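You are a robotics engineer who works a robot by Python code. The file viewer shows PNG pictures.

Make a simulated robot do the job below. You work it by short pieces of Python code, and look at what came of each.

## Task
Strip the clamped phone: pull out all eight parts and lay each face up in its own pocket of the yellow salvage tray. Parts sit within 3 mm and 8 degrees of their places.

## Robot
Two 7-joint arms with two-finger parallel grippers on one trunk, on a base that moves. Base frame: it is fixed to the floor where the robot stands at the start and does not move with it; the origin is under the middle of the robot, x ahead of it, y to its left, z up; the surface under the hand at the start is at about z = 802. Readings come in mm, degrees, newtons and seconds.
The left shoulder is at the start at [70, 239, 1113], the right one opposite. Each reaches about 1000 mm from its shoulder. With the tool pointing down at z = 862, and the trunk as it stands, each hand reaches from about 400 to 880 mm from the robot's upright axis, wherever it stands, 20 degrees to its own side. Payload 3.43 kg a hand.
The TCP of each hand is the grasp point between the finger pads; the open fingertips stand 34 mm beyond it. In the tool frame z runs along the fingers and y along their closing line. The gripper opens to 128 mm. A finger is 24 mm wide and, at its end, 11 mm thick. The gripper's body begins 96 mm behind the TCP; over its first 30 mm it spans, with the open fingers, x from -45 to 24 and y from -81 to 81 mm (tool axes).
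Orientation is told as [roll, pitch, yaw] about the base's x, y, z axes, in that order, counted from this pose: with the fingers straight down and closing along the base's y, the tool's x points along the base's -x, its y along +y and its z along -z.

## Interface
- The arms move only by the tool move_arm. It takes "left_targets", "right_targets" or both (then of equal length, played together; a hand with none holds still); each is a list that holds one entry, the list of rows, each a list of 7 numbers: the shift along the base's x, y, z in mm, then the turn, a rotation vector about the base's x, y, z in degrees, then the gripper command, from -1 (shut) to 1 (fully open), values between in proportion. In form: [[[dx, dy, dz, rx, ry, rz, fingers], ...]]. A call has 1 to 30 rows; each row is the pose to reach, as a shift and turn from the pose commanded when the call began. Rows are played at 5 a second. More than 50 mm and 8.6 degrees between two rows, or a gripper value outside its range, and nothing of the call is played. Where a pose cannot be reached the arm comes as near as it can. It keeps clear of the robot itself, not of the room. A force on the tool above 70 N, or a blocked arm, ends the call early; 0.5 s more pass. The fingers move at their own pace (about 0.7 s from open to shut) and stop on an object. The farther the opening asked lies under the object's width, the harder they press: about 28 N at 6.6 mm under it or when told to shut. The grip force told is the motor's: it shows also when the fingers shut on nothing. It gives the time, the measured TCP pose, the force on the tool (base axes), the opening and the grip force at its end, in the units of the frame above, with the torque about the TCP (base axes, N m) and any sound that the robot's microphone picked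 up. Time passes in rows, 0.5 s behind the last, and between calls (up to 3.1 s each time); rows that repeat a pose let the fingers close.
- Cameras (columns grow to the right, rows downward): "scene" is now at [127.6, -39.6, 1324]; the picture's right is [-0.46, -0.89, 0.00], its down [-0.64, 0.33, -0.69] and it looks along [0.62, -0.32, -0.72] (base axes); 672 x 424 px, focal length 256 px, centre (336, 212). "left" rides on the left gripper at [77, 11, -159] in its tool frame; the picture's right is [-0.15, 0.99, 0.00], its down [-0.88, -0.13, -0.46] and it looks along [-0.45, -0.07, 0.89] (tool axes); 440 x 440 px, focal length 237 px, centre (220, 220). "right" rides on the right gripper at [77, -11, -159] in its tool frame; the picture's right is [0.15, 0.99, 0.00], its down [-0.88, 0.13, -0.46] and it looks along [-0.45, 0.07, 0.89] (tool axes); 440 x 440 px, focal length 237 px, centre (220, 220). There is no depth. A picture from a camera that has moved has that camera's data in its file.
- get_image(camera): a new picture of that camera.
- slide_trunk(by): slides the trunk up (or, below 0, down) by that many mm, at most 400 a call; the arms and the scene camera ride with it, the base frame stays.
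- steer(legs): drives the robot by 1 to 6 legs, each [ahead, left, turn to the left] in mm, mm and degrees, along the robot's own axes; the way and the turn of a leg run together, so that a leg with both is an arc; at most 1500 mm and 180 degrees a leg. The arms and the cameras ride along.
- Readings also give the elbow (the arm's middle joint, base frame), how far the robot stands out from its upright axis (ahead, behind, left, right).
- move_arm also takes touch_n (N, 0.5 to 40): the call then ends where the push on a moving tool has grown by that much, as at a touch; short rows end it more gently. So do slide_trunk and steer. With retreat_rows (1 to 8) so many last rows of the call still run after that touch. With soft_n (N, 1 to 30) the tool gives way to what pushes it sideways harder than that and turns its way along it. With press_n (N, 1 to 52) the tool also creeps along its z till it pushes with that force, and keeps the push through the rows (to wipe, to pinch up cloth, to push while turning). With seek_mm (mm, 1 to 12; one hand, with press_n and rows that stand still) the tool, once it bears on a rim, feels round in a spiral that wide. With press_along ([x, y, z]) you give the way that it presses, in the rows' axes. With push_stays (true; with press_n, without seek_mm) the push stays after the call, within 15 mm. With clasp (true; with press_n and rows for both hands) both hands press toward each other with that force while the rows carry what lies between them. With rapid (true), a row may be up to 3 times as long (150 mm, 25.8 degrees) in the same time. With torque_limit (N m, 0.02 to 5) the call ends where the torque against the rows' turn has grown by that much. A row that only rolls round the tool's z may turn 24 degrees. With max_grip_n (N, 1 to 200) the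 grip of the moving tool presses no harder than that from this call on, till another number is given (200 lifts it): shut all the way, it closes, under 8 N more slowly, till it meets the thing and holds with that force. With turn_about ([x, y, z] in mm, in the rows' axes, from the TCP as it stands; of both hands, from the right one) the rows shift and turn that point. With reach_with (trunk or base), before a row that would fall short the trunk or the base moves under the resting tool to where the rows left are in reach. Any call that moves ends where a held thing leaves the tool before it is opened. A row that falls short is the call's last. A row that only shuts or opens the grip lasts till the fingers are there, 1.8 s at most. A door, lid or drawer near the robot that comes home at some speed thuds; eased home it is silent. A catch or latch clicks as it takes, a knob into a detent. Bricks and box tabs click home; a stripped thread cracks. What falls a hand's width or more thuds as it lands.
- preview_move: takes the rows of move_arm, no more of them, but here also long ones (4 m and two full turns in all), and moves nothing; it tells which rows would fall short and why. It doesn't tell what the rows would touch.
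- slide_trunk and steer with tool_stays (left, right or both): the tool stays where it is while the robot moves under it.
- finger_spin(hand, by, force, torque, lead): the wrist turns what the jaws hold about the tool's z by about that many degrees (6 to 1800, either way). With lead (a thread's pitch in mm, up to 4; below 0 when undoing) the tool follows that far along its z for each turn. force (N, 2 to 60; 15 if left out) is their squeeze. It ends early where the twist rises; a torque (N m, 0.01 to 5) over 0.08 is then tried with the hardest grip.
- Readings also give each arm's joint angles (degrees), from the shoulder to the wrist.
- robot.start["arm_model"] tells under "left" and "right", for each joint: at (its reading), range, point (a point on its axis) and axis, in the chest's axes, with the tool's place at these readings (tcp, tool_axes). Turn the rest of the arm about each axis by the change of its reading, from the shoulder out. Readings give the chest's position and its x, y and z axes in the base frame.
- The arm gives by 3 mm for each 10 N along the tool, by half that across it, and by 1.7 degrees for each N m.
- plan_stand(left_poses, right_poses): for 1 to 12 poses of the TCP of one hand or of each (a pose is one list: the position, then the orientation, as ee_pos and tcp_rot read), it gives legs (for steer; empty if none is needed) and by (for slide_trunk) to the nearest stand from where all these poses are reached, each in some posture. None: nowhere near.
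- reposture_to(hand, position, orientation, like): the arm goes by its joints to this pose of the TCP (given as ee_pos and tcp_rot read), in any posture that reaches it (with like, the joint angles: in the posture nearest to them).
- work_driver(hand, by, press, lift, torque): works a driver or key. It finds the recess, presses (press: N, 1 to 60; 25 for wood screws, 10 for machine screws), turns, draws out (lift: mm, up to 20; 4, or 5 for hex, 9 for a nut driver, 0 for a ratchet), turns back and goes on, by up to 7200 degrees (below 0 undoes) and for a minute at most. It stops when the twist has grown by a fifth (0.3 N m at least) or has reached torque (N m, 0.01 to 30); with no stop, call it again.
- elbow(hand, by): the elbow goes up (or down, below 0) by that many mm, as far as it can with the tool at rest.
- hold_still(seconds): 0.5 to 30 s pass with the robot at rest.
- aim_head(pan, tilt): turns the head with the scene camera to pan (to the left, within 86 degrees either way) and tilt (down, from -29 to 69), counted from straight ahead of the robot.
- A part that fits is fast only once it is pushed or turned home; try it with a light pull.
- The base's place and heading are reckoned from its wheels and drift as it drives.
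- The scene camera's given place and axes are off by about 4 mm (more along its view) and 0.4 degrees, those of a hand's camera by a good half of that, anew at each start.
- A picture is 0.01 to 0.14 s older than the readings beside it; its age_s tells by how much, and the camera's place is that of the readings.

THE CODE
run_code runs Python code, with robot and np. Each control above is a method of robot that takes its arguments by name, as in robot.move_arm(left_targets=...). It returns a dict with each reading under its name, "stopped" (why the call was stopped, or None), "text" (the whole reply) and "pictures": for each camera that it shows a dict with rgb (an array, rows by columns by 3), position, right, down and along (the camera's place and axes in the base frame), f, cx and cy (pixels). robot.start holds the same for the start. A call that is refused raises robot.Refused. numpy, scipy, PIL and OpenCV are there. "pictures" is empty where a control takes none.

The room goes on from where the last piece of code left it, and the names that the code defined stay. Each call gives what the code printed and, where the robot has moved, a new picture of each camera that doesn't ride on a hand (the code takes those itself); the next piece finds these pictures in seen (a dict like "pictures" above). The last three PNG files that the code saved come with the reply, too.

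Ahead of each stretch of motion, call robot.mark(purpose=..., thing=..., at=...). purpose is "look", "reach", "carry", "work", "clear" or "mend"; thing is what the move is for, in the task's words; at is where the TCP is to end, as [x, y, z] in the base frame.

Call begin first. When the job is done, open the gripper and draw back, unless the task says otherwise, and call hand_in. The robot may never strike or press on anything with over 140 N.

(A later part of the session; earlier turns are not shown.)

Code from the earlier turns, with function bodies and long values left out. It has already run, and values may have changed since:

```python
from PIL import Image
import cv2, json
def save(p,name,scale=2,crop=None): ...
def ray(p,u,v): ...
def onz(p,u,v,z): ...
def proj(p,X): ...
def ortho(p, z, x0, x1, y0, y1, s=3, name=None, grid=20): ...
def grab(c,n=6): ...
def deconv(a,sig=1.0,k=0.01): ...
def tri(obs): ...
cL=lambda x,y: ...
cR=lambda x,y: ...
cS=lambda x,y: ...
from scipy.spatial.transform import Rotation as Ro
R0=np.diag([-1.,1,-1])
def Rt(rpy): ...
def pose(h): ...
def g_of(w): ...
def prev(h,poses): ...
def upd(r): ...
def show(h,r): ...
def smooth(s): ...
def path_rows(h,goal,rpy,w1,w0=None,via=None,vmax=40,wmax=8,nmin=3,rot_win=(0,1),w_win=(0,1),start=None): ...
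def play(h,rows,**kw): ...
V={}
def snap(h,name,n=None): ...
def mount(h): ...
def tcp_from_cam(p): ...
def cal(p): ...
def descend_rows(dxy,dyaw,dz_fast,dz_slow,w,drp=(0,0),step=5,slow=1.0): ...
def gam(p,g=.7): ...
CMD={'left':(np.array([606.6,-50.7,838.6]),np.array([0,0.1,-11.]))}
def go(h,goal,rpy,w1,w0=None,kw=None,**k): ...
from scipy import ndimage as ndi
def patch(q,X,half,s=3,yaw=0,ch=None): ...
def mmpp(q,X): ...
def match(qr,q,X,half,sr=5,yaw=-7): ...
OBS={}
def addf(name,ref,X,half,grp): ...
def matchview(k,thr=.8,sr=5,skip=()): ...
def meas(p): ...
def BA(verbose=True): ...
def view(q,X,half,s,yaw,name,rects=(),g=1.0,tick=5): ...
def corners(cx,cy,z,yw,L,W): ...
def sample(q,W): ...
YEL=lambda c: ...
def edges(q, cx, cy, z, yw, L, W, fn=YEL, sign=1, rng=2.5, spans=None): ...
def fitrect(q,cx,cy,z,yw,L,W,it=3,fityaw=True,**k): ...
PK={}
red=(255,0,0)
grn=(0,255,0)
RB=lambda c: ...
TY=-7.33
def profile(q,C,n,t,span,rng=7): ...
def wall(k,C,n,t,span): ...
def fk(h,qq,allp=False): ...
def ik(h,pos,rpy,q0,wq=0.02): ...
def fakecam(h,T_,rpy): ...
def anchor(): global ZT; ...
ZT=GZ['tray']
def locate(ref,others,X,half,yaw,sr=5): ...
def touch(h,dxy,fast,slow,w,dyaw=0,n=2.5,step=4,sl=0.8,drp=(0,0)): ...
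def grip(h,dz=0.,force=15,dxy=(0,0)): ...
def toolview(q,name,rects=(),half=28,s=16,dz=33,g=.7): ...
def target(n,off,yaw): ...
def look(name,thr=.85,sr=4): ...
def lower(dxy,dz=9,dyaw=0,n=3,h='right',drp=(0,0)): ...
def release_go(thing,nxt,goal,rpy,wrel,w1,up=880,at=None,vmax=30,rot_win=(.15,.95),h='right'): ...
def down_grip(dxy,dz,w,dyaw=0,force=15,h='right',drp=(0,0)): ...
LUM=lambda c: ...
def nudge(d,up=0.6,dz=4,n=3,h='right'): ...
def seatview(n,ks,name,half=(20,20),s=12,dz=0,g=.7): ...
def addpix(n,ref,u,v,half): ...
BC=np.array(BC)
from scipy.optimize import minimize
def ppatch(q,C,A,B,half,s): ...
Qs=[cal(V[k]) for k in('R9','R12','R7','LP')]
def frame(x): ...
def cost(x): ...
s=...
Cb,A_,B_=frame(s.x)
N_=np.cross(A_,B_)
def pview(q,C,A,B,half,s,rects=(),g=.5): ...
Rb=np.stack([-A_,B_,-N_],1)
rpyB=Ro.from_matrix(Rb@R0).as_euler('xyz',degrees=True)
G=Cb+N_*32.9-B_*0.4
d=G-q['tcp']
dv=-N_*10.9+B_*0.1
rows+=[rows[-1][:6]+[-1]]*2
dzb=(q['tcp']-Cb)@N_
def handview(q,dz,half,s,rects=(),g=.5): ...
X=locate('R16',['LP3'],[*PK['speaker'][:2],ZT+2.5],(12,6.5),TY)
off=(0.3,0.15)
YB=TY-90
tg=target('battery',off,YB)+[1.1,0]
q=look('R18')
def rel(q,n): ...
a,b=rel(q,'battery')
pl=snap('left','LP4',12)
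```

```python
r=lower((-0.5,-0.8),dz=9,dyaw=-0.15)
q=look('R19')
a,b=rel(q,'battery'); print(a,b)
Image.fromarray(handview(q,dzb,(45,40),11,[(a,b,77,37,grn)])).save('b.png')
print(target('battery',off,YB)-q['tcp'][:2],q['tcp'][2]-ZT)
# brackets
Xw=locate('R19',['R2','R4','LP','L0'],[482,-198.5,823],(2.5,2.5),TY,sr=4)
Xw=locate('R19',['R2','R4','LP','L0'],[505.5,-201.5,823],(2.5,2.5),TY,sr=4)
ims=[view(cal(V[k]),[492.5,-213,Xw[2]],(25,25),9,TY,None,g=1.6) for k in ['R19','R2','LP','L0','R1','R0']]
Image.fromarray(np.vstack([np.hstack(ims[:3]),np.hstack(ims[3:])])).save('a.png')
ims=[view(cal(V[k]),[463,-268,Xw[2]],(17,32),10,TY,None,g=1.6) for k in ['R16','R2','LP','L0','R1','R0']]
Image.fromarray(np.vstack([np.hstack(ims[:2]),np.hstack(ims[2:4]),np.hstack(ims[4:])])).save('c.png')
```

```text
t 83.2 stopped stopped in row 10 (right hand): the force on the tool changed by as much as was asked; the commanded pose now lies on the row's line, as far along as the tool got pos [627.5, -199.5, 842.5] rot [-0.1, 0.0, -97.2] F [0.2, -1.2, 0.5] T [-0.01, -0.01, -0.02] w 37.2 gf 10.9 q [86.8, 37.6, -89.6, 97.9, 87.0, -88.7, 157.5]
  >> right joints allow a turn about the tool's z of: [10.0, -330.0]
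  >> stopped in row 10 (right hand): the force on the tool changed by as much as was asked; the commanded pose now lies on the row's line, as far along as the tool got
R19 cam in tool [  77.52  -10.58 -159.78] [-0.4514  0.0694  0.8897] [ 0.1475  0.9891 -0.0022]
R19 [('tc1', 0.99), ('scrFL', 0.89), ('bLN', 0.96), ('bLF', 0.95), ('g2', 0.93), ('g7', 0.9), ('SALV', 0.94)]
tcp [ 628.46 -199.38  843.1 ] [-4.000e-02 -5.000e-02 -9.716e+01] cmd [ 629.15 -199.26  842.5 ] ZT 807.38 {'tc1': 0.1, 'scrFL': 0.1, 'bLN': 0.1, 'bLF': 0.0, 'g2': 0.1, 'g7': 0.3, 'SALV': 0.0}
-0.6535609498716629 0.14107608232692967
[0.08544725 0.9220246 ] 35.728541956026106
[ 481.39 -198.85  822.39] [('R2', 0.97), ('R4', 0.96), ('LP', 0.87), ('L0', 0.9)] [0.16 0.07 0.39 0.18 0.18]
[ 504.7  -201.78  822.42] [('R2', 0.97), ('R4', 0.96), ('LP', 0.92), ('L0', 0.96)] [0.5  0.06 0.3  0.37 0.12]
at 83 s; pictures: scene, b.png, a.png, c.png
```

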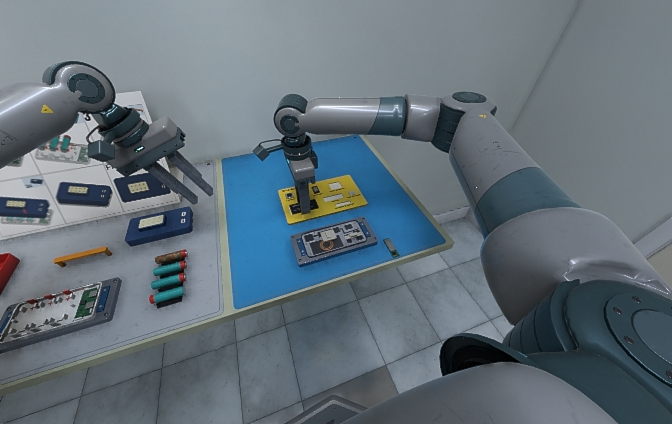

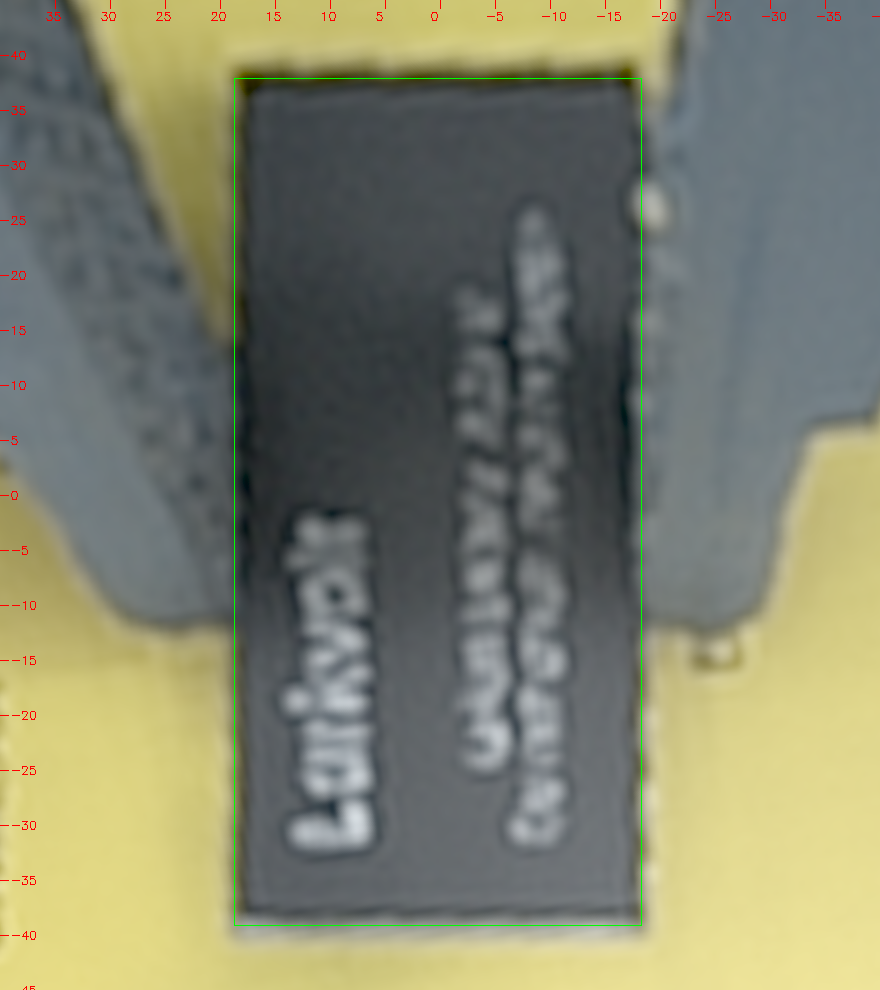

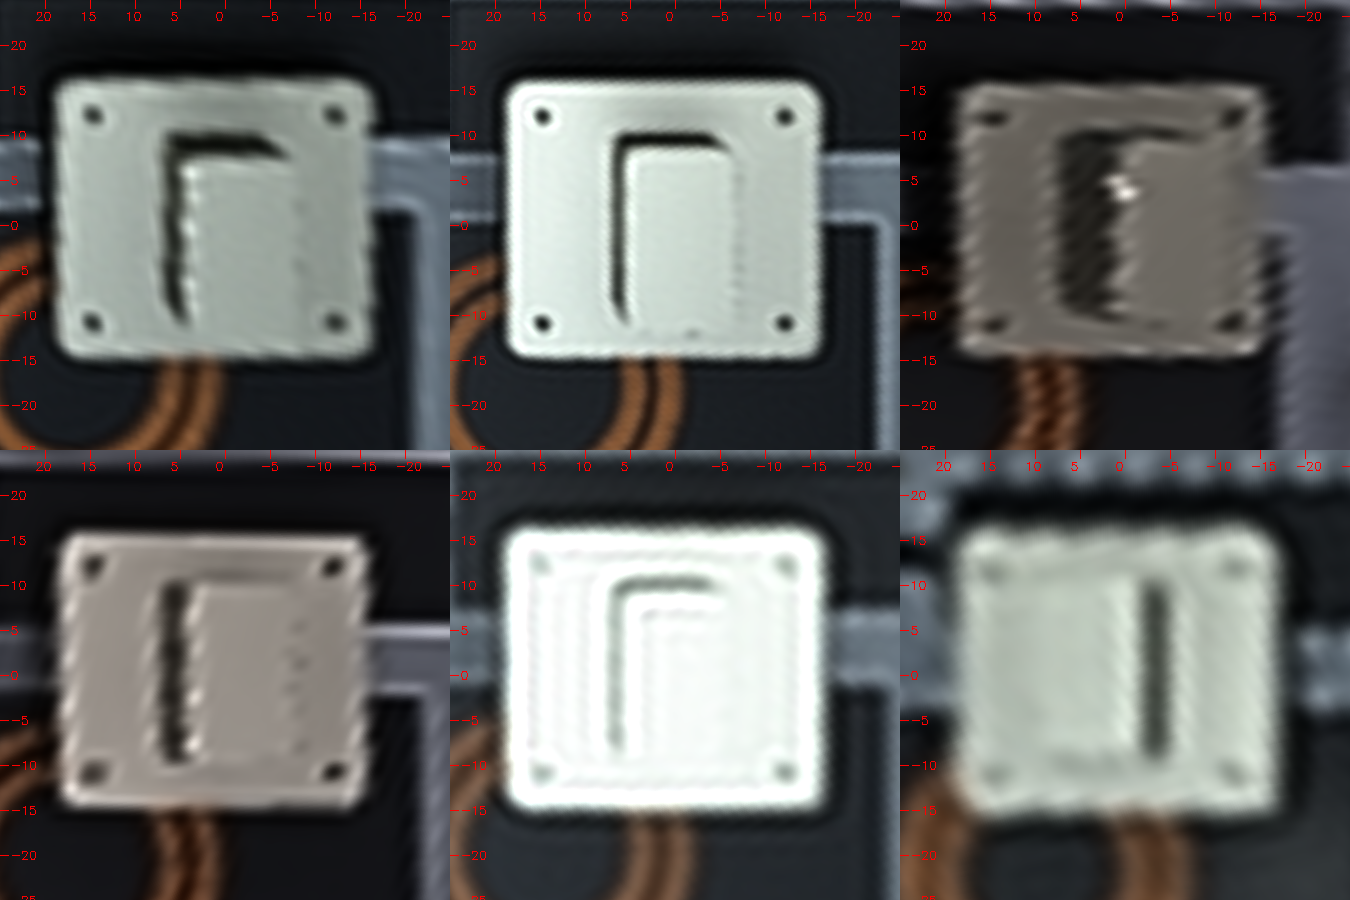

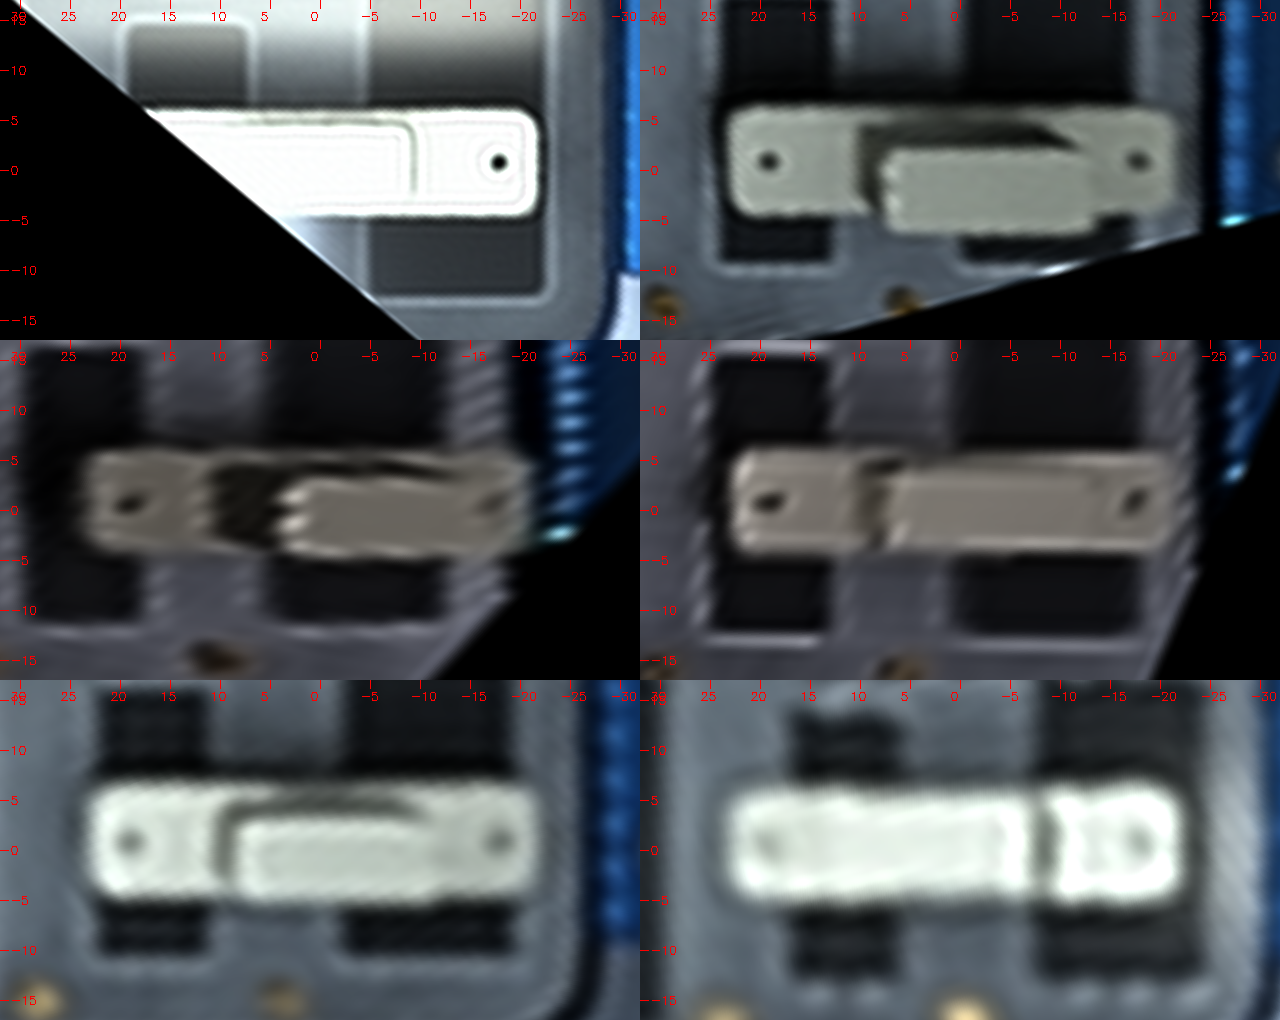

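```python
def release_go(thing,nxt,goal,rpy,wrel,w1,up=880,at=None,vmax=30,rot_win=(.15,.95),h='right',pre=None):
    p,rp=CMD[h]; d=[0.,0.] if pre is None else [float(x) for x in pre]
    robot.mark(purpose='clear',thing=thing,at=[float(p[0]),float(p[1]),float(p[2]+1)])
    rows=([] if pre is None else [[*d,0.3,0,0,0,-1]]*2)+[[*d,0.4,0,0,0,g_of(wrel)],[*d,0.8,0,0,0,g_of(wrel)]]
    play(h,rows); CMD[h]=(p+[*d,.8],rp); p=CMD[h][0]
    if nxt: robot.mark(purpose='reach',thing=nxt,at=[float(x) for x in (at or goal)])
    else: robot.mark(purpose='clear',thing=thing,at=[float(x) for x in goal])
    return go(h,goal,rpy,w1,wrel,via=[[p[0],p[1],up],[goal[0],goal[1],max(up,goal[2]+15)]] if nxt else [[p[0],p[1],up]],vmax=vmax,rot_win=rot_win,w_win=(.3,.8))
Wc=np.array([493.26,-211.79,822.4]); Nc=np.array([463.98,-267.42,822.4])
r=release_go('battery','wide bracket',[Wc[0]+0.6,Wc[1]-0.4,872],[0,0,TY],46,25,up=900,at=[Wc[0],Wc[1],859.5],pre=(0,0.6),rot_win=(.12,1))
q=look('R20'); save(q,'r.png',2.5)
toolview(q,'b.png',[(*Wc,TY,30,34,grn)],dz=q['tcp'][2]-Wc[2],g=1.2);
pl=snap('left','LP5',16); matchview('LP5',sr=3,thr=.9); BA(0); anchor()
view(cal(pl),[645,-268,ZT+2.1],(75,125),5.4,TY,'a.png',[(*PK[n][:2],ZT+2.1,TY,PK[n][4]-1.6,PK[n][5]-1.6,red) for n in PK],tick=20,g=.7);
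```

```text
t 84.3 stopped None pos [628.2, -197.0, 842.6] rot [0.0, 0.0, -97.5] F [-0.7, -0.3, -0.1] T [0.0, -0.02, -0.01] w 46.2 gf 0.1 q [86.8, 37.4, -89.5, 97.9, 87.1, -88.8, 158.0]
  >> right joints allow a turn about the tool's z of: [10.0, -330.0]
t 88.4 stopped None pos [493.1, -212.9, 875.2] rot [-0.2, 0.0, -7.4] F [0.7, 0.5, -0.8] T [0.02, -0.03, 0.01] w 24.9 gf 0.0 q [88.2, 47.3, -87.4, 125.0, 89.5, -91.8, 85.1]
  >> right joints allow a turn about the tool's z of: [80.0, -250.0]
R20 cam in tool [  77.25  -10.59 -158.76] [-0.4501  0.068   0.8904] [ 0.1446  0.9895 -0.0026]
R20 [('NBR', 0.9), ('bLN', 0.97), ('bLF', 0.96), ('g4', 0.85), ('g1', 0.88), ('g5', 0.91)]
tcp [ 492.96 -212.04  874.82] [-0.1   0.03 -7.41] cmd [ 493.86 -212.19  872.  ] ZT 807.36 {'NBR': 0.2, 'bLN': 0.0, 'bLF': 0.1, 'g4': 0.2, 'g1': 2.2, 'g5': 0.2}
LP5 cam in tool [  77.75   10.47 -158.91] [-0.4478 -0.0652  0.8918] [-1.459e-01  9.893e-01 -9.000e-04]
LP5 [('CAMERA', 0.92), ('MOTOR', 0.93), ('SPEAKER', 0.93), ('WBR', 0.92), ('BATTERY', 0.92), ('BOARD', 0.95), ('SIM', 0.94), ('NARROW', 0.94), ('NBR', 0.93), ('tc1', 0.9), ('tc2', 0.97), ('bLN', 0.96), ('bLF', 0.94), ('g1', 0.98), ('g2', 0.94), ('g6', 0.93), ('g7', 0.91), ('WIDE', 0.94)]
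at 88 s; pictures: scene, r.png, b.png, a.png
```

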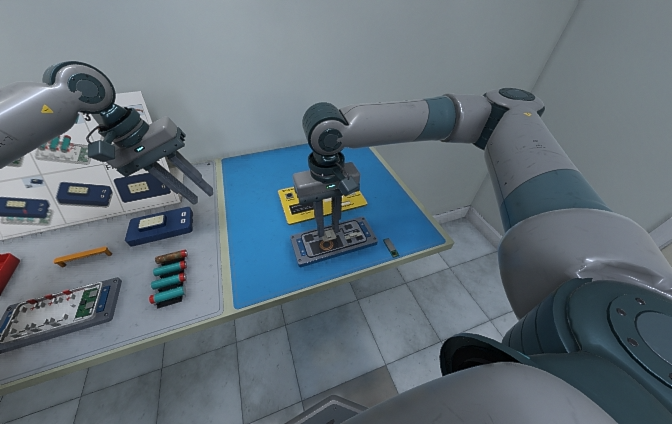

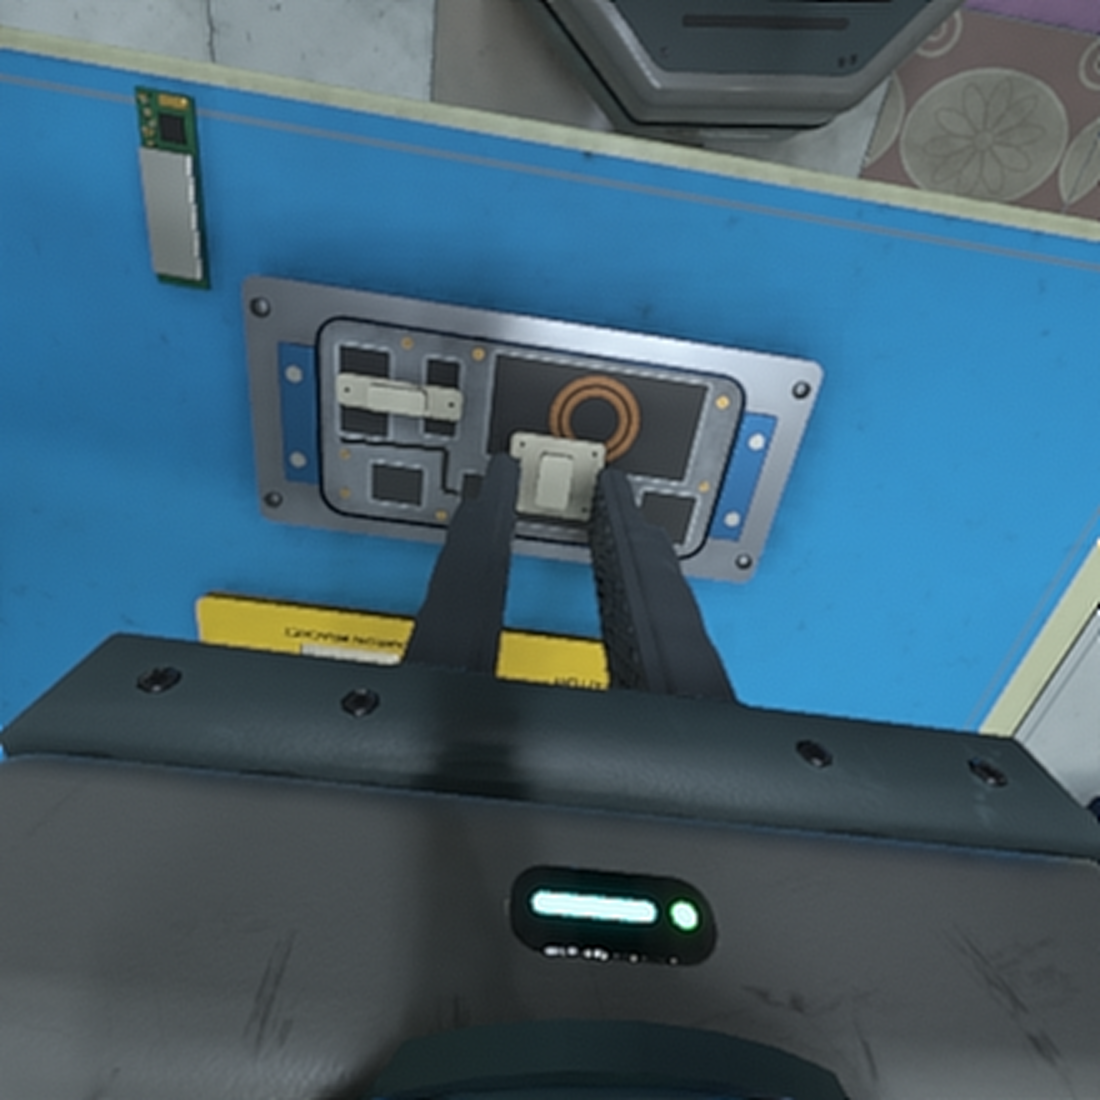

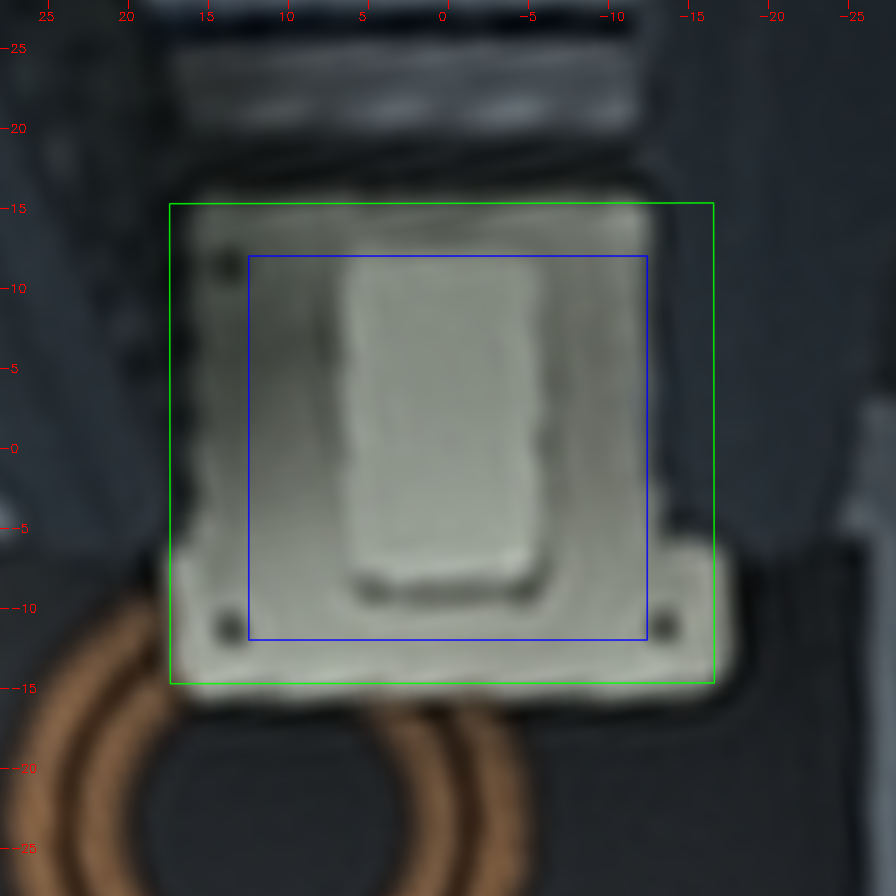

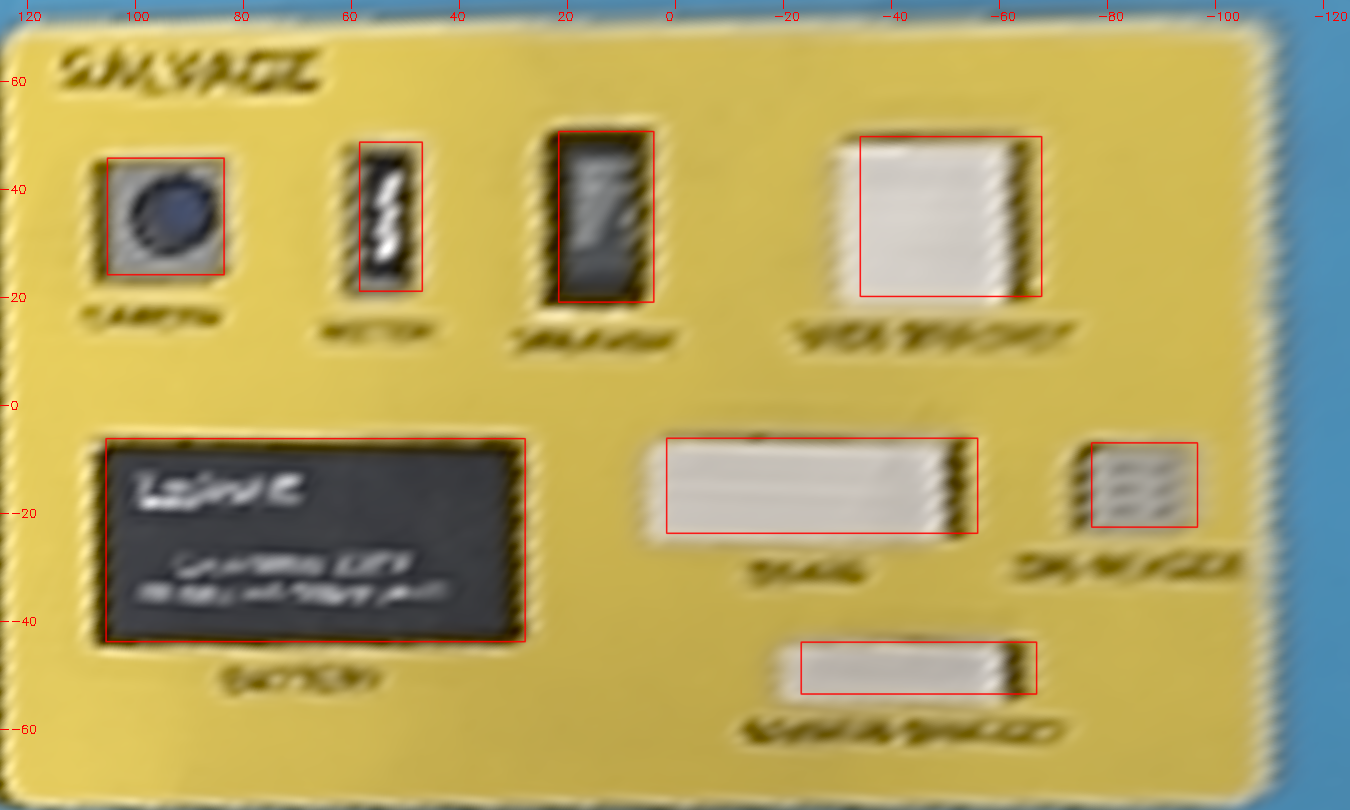

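```python
OBS.pop(('g1','R20'),None)
rows=[[0,-0.25*min(1,2*t),-14.9*t,0,0,0,g_of(25)] for t in(.2,.5,.75,.92,1)]
r=play('right',rows,touch_n=3); CMD['right']=(np.array([493.4,-212.3,859.6]),CMD['right'][1])
q=look('R21',thr=.89)
if not r['stopped'] and 858.5<q['tcp'][2]<860.8:
    r=grip('right',force=200)
    q=look('R22',thr=.89)
dzw=q['tcp'][2]-Wc[2]
toolview(q,'b.png',[(*Wc,TY,30,34,grn)],dz=dzw,g=.8);
pl=snap('left','tmp',8); save(gam(pl),'a.png',10,(0,35,110,125))
```

```text
t 89.9 stopped None pos [494.6, -211.6, 859.2] rot [-0.2, 0.0, -7.4] F [0.2, -0.7, 0.2] T [-0.02, 0.02, 0.0] w 24.9 gf 0.1 q [86.7, 47.2, -88.0, 124.6, 87.7, -90.9, 84.8]
  >> right joints allow a turn about the tool's z of: [80.0, -250.0]
R21 cam in tool [  76.07  -10.34 -160.26] [-0.4502  0.0691  0.8903] [ 0.1448  0.9895 -0.0036]
R21 [('bLN', 0.96), ('bLF', 0.96), ('g5', 0.93)]
tcp [ 494.63 -211.61  859.76] [-0.12  0.01 -7.4 ] cmd [ 493.4 -212.3  859.6] ZT 807.4 {'bLN': 0.1, 'bLF': 0.1, 'g5': 0.2}
t 90.6 stopped None pos [494.8, -211.5, 859.2] rot [-0.1, 0.0, -7.3] F [-0.6, -0.1, -0.5] T [-0.05, 0.01, -0.02] w 10.4 gf 27.6 q [86.7, 47.2, -88.0, 124.6, 87.7, -90.9, 84.7]
  >> left_mean force: [0.08, 0.11, -0.03]
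  >> right_mean force: [0.11, -0.44, -0.03]
  >> right joints allow a turn about the tool's z of: [80.0, -250.0]
  >> heard: pop
R22 cam in tool [  75.97  -10.11 -160.28] [-0.4495  0.0672  0.8908] [ 0.1436  0.9897 -0.0022]
R22 [('bLN', 0.96), ('bLF', 0.96), ('g1', 0.89), ('g5', 0.91)]
tcp [ 494.74 -211.64  859.77] [-0.05  0.04 -7.34] cmd [ 493.4 -212.3  859.6] ZT 807.42 {'bLN': 0.0, 'bLF': 0.0, 'g1': 2.0, 'g5': 0.1}
tmp cam in tool [  77.75   10.47 -158.91] [-0.4477 -0.0651  0.8918] [-0.1458  0.9893 -0.001 ]
at 91 s; pictures: scene, b.png, a.png
```

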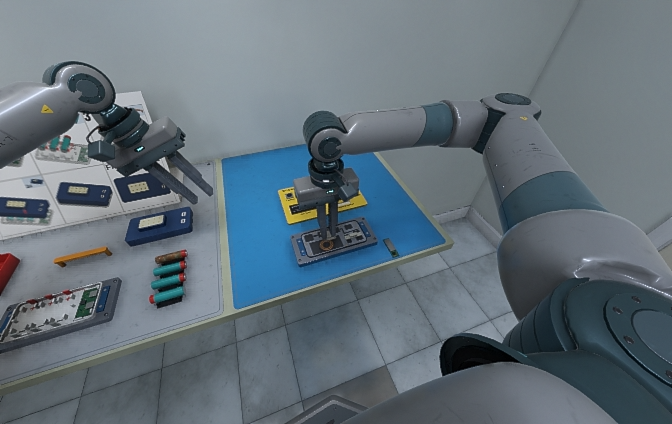

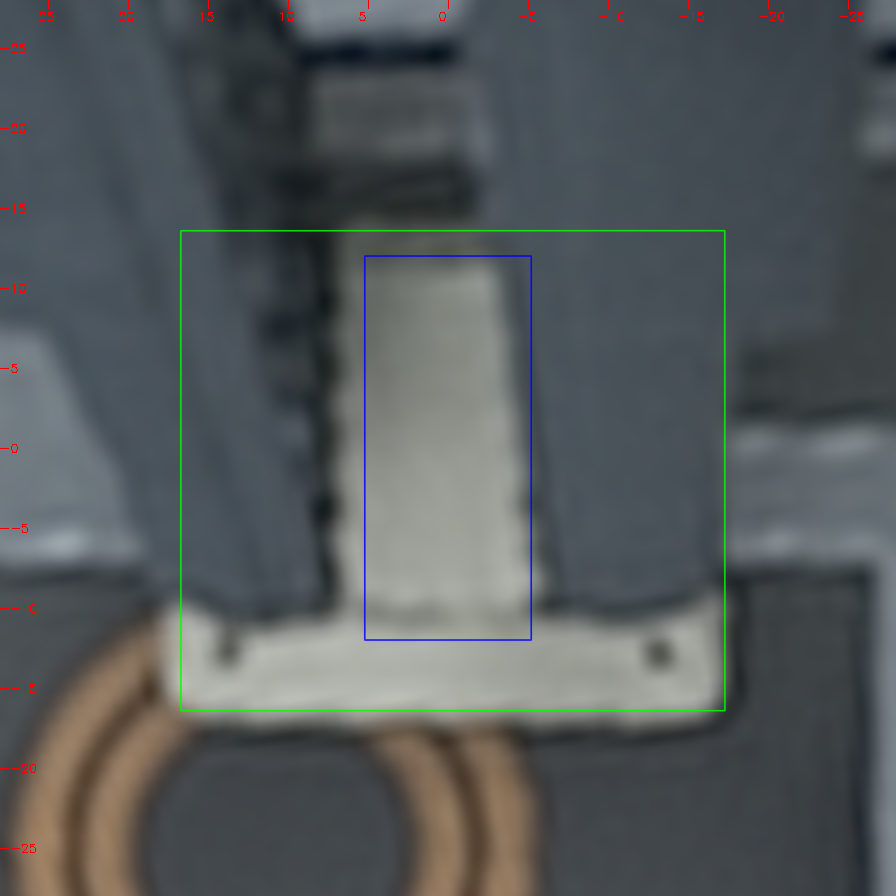

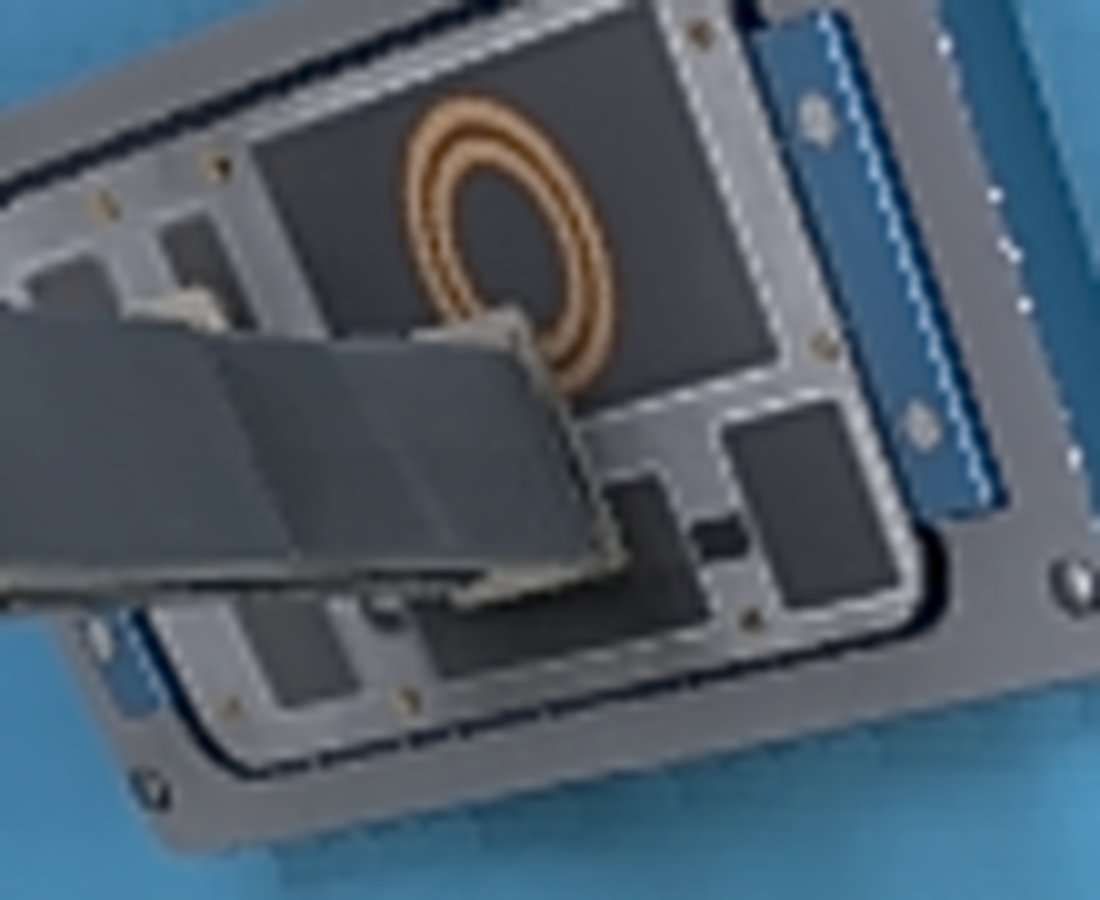

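```python
OBS.pop(('g1','R22'),None)
robot.mark(purpose='work',thing='wide bracket',at=[494.7,-211.6,868])
r=play('right',[[0,0,z,0,0,0,-1] for z in(1.5,4,8)],touch_n=20); CMD['right']=(CMD['right'][0]+[0,0,8],CMD['right'][1])
if not r['stopped'] and abs(r['right_ft_force'][2])<3 and r['right_gripper_width']>8:
    robot.mark(purpose='carry',thing='wide bracket',at=[674.4,-323.7,844.5])
    off=(-1.4,0.3); tg=target('wide',off,TY)+[0.9,-0.4]
    r=go('right',[*tg,851.5],[0,0,TY],0,via=[[505,-219,895],[tg[0],tg[1],885]],vmax=35)
    q=look('R23'); save(q,'r.png',2.5)
    toolview(q,'b.png',[(*PK['wide'][:2],q['tcp'][2]-dzw,TY,30,34,grn),tuple(PK['wide'])+(red,)],dz=dzw);
    print(target('wide',off,TY)-q['tcp'][:2])
    seatview('speaker',['R23','LP5','R16'],'c.png',half=(22,15),s=15)
```

```text
t 91.8 stopped None pos [492.9, -211.9, 866.8] rot [-0.1, 0.1, -7.4] F [0.0, 0.3, 0.4] T [0.01, 0.01, 0.0] w 10.4 gf 28.3 q [87.2, 47.3, -87.6, 124.8, 88.6, -91.4, 84.9]
  >> right joints allow a turn about the tool's z of: [80.0, -250.0]
t 95.0 stopped None pos [675.7, -324.5, 849.2] rot [-0.1, 0.1, -7.3] F [0.4, -0.7, -0.3] T [-0.02, 0.03, -0.02] w 10.4 gf 27.9 q [86.4, 45.1, -87.9, 86.2, 87.3, -89.3, 48.5]
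  >> right joints allow a turn about the tool's z of: [120.0, -220.0]
R23 cam in tool [  78.66  -10.93 -160.74] [-0.4488  0.0665  0.8912] [ 0.1432  0.9897 -0.0018]
R23 [('CAMERA', 0.92), ('MOTOR', 0.9), ('SPEAKER', 0.95), ('WBR', 0.94), ('BATTERY', 0.91), ('BOARD', 0.95), ('SIM', 0.95), ('NARROW', 0.96), ('NBR', 0.97), ('tc2', 0.97), ('WIDE', 0.91), ('READER', 0.93), ('SALV', 0.97), ('VAGE', 0.93)]
tcp [ 674.87 -324.1   849.77] [-0.04  0.15 -7.38] cmd [ 675.26 -323.94  851.5 ] ZT 807.43 {'CAMERA': 0.0, 'MOTOR': 0.1, 'SPEAKER': 0.1, 'WBR': 0.1, 'BATTERY': 0.0, 'BOARD': 0.0, 'SIM': 0.1, 'NARROW': 0.1, 'NBR': 0.0, 'tc2': 0.3, 'WIDE': 0.1, 'READER': 0.0, 'SALV': 0.0, 'VAGE': 0.0}
[-0.49805167  0.56133993]
at 95 s; pictures: scene, r.png, b.png, c.png
```

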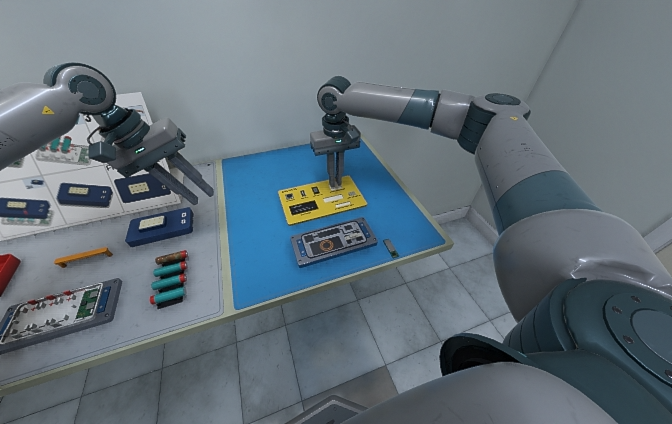

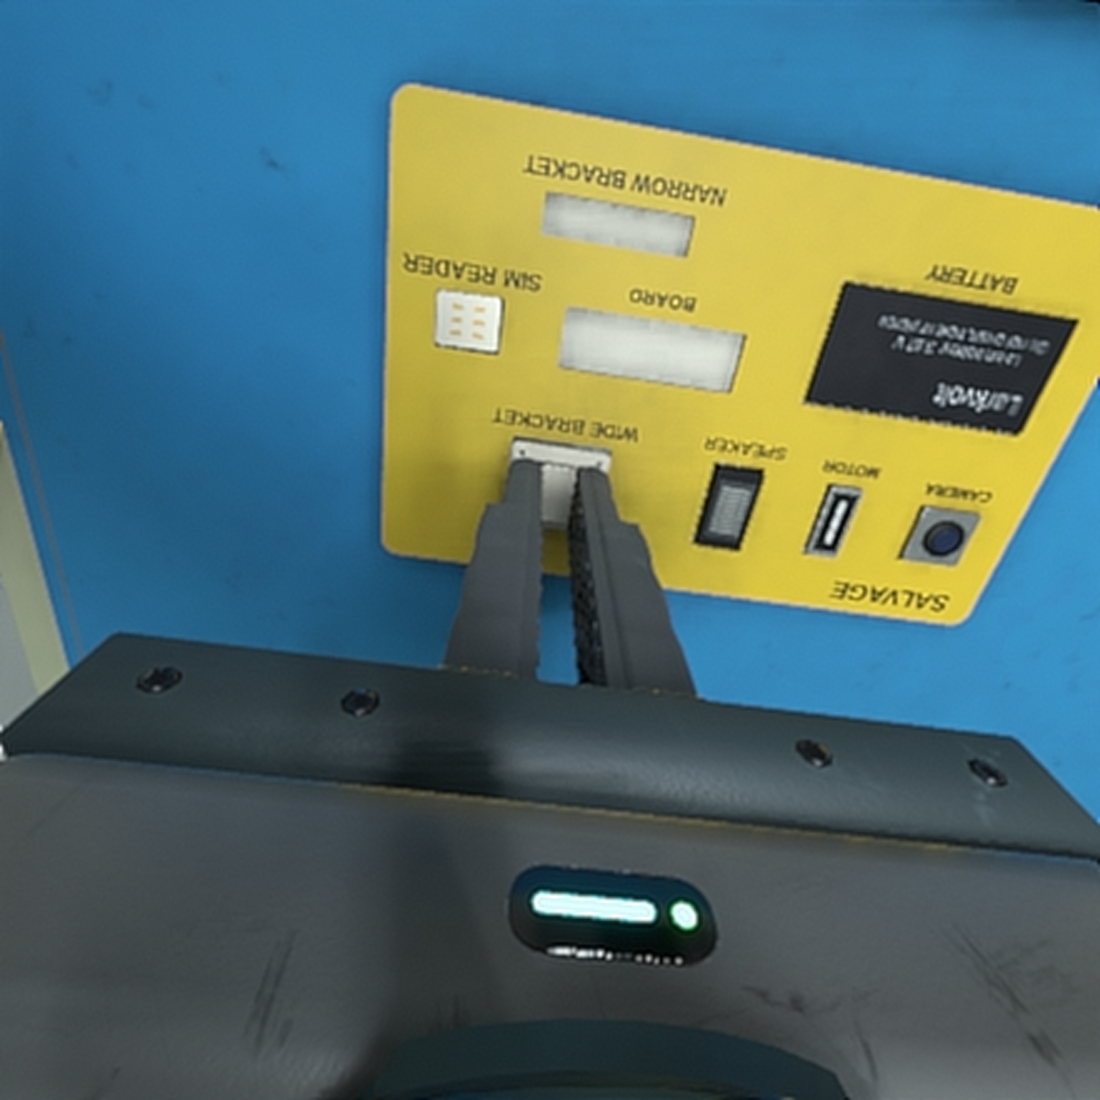

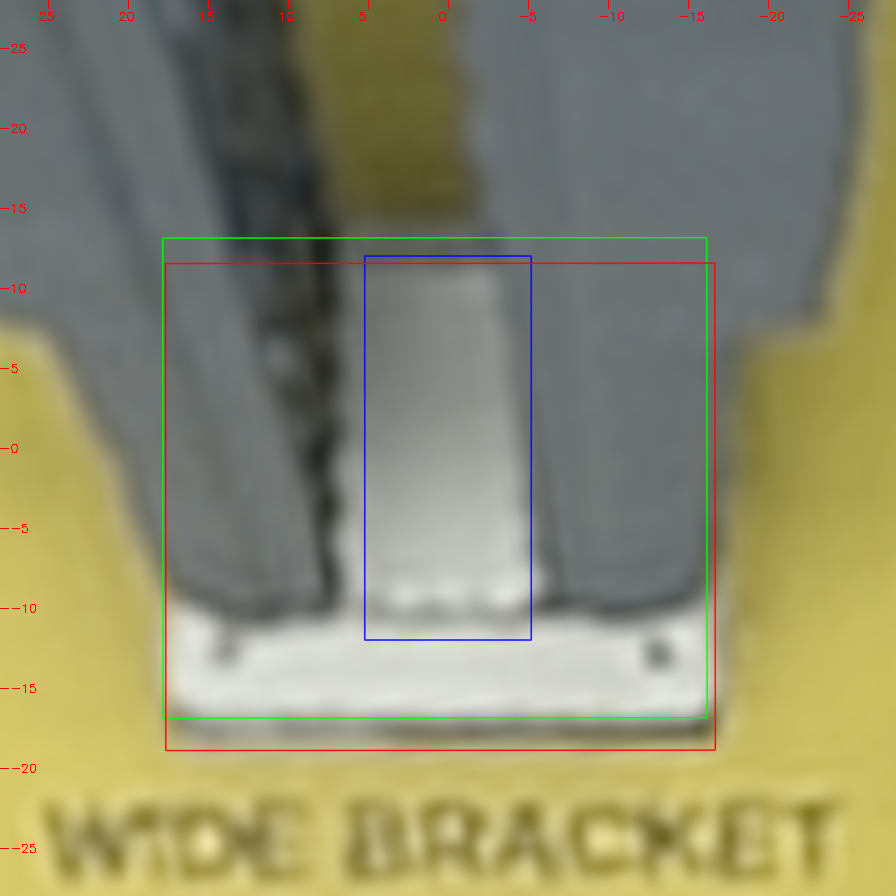

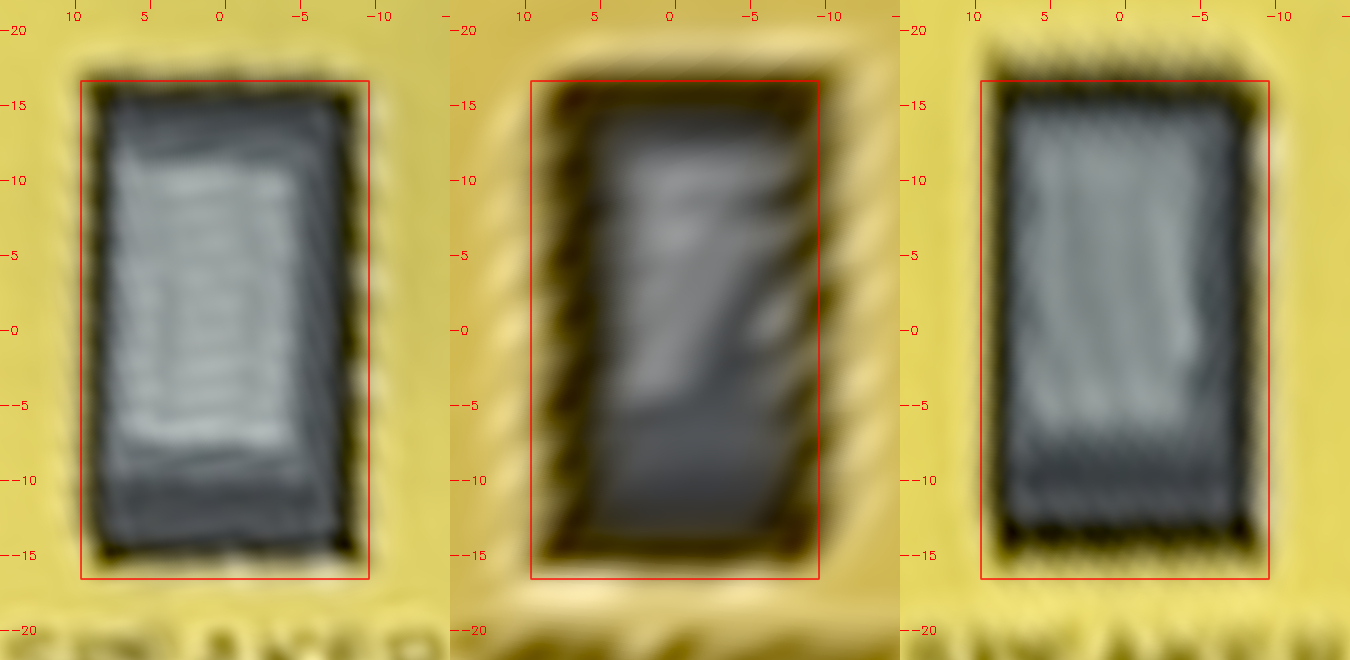

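```python
r=lower((-0.5,0.35),dz=9)
q=look('R24')
toolview(q,'b.png',[(*PK['wide'][:2],q['tcp'][2]-dzw,TY,30,34,grn),tuple(PK['wide'])+(red,)],dz=dzw);
print(target('wide',off,TY)-q['tcp'][:2],q['tcp'][2]-ZT,'plate top over rim',q['tcp'][2]-ZT-dzw)
uv=(172/2.5,127/2.5)
Xc=locate('R20',['R16','R17','R1','R22','R0'],onz(cal(V['R20']),*uv,803),(5,5),-8)
Xe=locate('R20',['R16','R17','R1','R22','R0'],onz(cal(V['R20']),172/2.5,215/2.5,805),(21,10),-8)
ims=[view(cal(V[k]),[401,-340,Xe[2]],(36,18),12,-8,None,g=.8) for k in ['R22','R16','R1']]
Image.fromarray(np.hstack(ims)).save('a.png')
```

```text
t 97.6 stopped None pos [674.3, -322.9, 842.0] rot [-0.2, 0.0, -7.3] F [-0.1, -0.7, 0.0] T [-0.02, -0.03, 0.02] w 10.4 gf 28.0 q [85.7, 45.0, -88.0, 86.2, 86.9, -88.7, 48.6]
  >> right joints allow a turn about the tool's z of: [120.0, -220.0]
R24 cam in tool [  76.91  -10.91 -160.06] [-0.4487  0.0669  0.8912] [ 0.1431  0.9897 -0.0024]
R24 [('CAMERA', 0.9), ('MOTOR', 0.89), ('SPEAKER', 0.94), ('WBR', 0.94), ('BATTERY', 0.94), ('BOARD', 0.97), ('SIM', 0.97), ('NARROW', 0.97), ('NBR', 0.97), ('tc2', 0.97), ('WIDE', 0.93), ('READER', 0.95), ('SALV', 0.97), ('VAGE', 0.93)]
tcp [ 674.48 -323.27  842.59] [-0.11  0.06 -7.38] cmd [ 674.76 -323.59  842.4 ] ZT 807.44 {'CAMERA': 0.1, 'MOTOR': 0.0, 'SPEAKER': 0.1, 'WBR': 0.1, 'BATTERY': 0.1, 'BOARD': 0.0, 'SIM': 0.0, 'NARROW': 0.1, 'NBR': 0.0, 'tc2': 0.3, 'WIDE': 0.1, 'READER': 0.0, 'SALV': 0.0, 'VAGE': 0.0}
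[-0.14816474 -0.24068371] 35.14916850165116 plate top over rim -2.2237334500838415
[ 382.74 -336.97  802.93] [('R1', 0.92), ('R22', 0.97), ('R0', 0.9)] [0.34 0.15 0.66 0.37]
[ 408.2  -342.31  805.21] [('R16', 0.89), ('R1', 0.94), ('R22', 0.98), ('R0', 0.88)] [0.72 0.47 0.29 0.23 0.17]
at 98 s; pictures: scene, b.png, a.png
```

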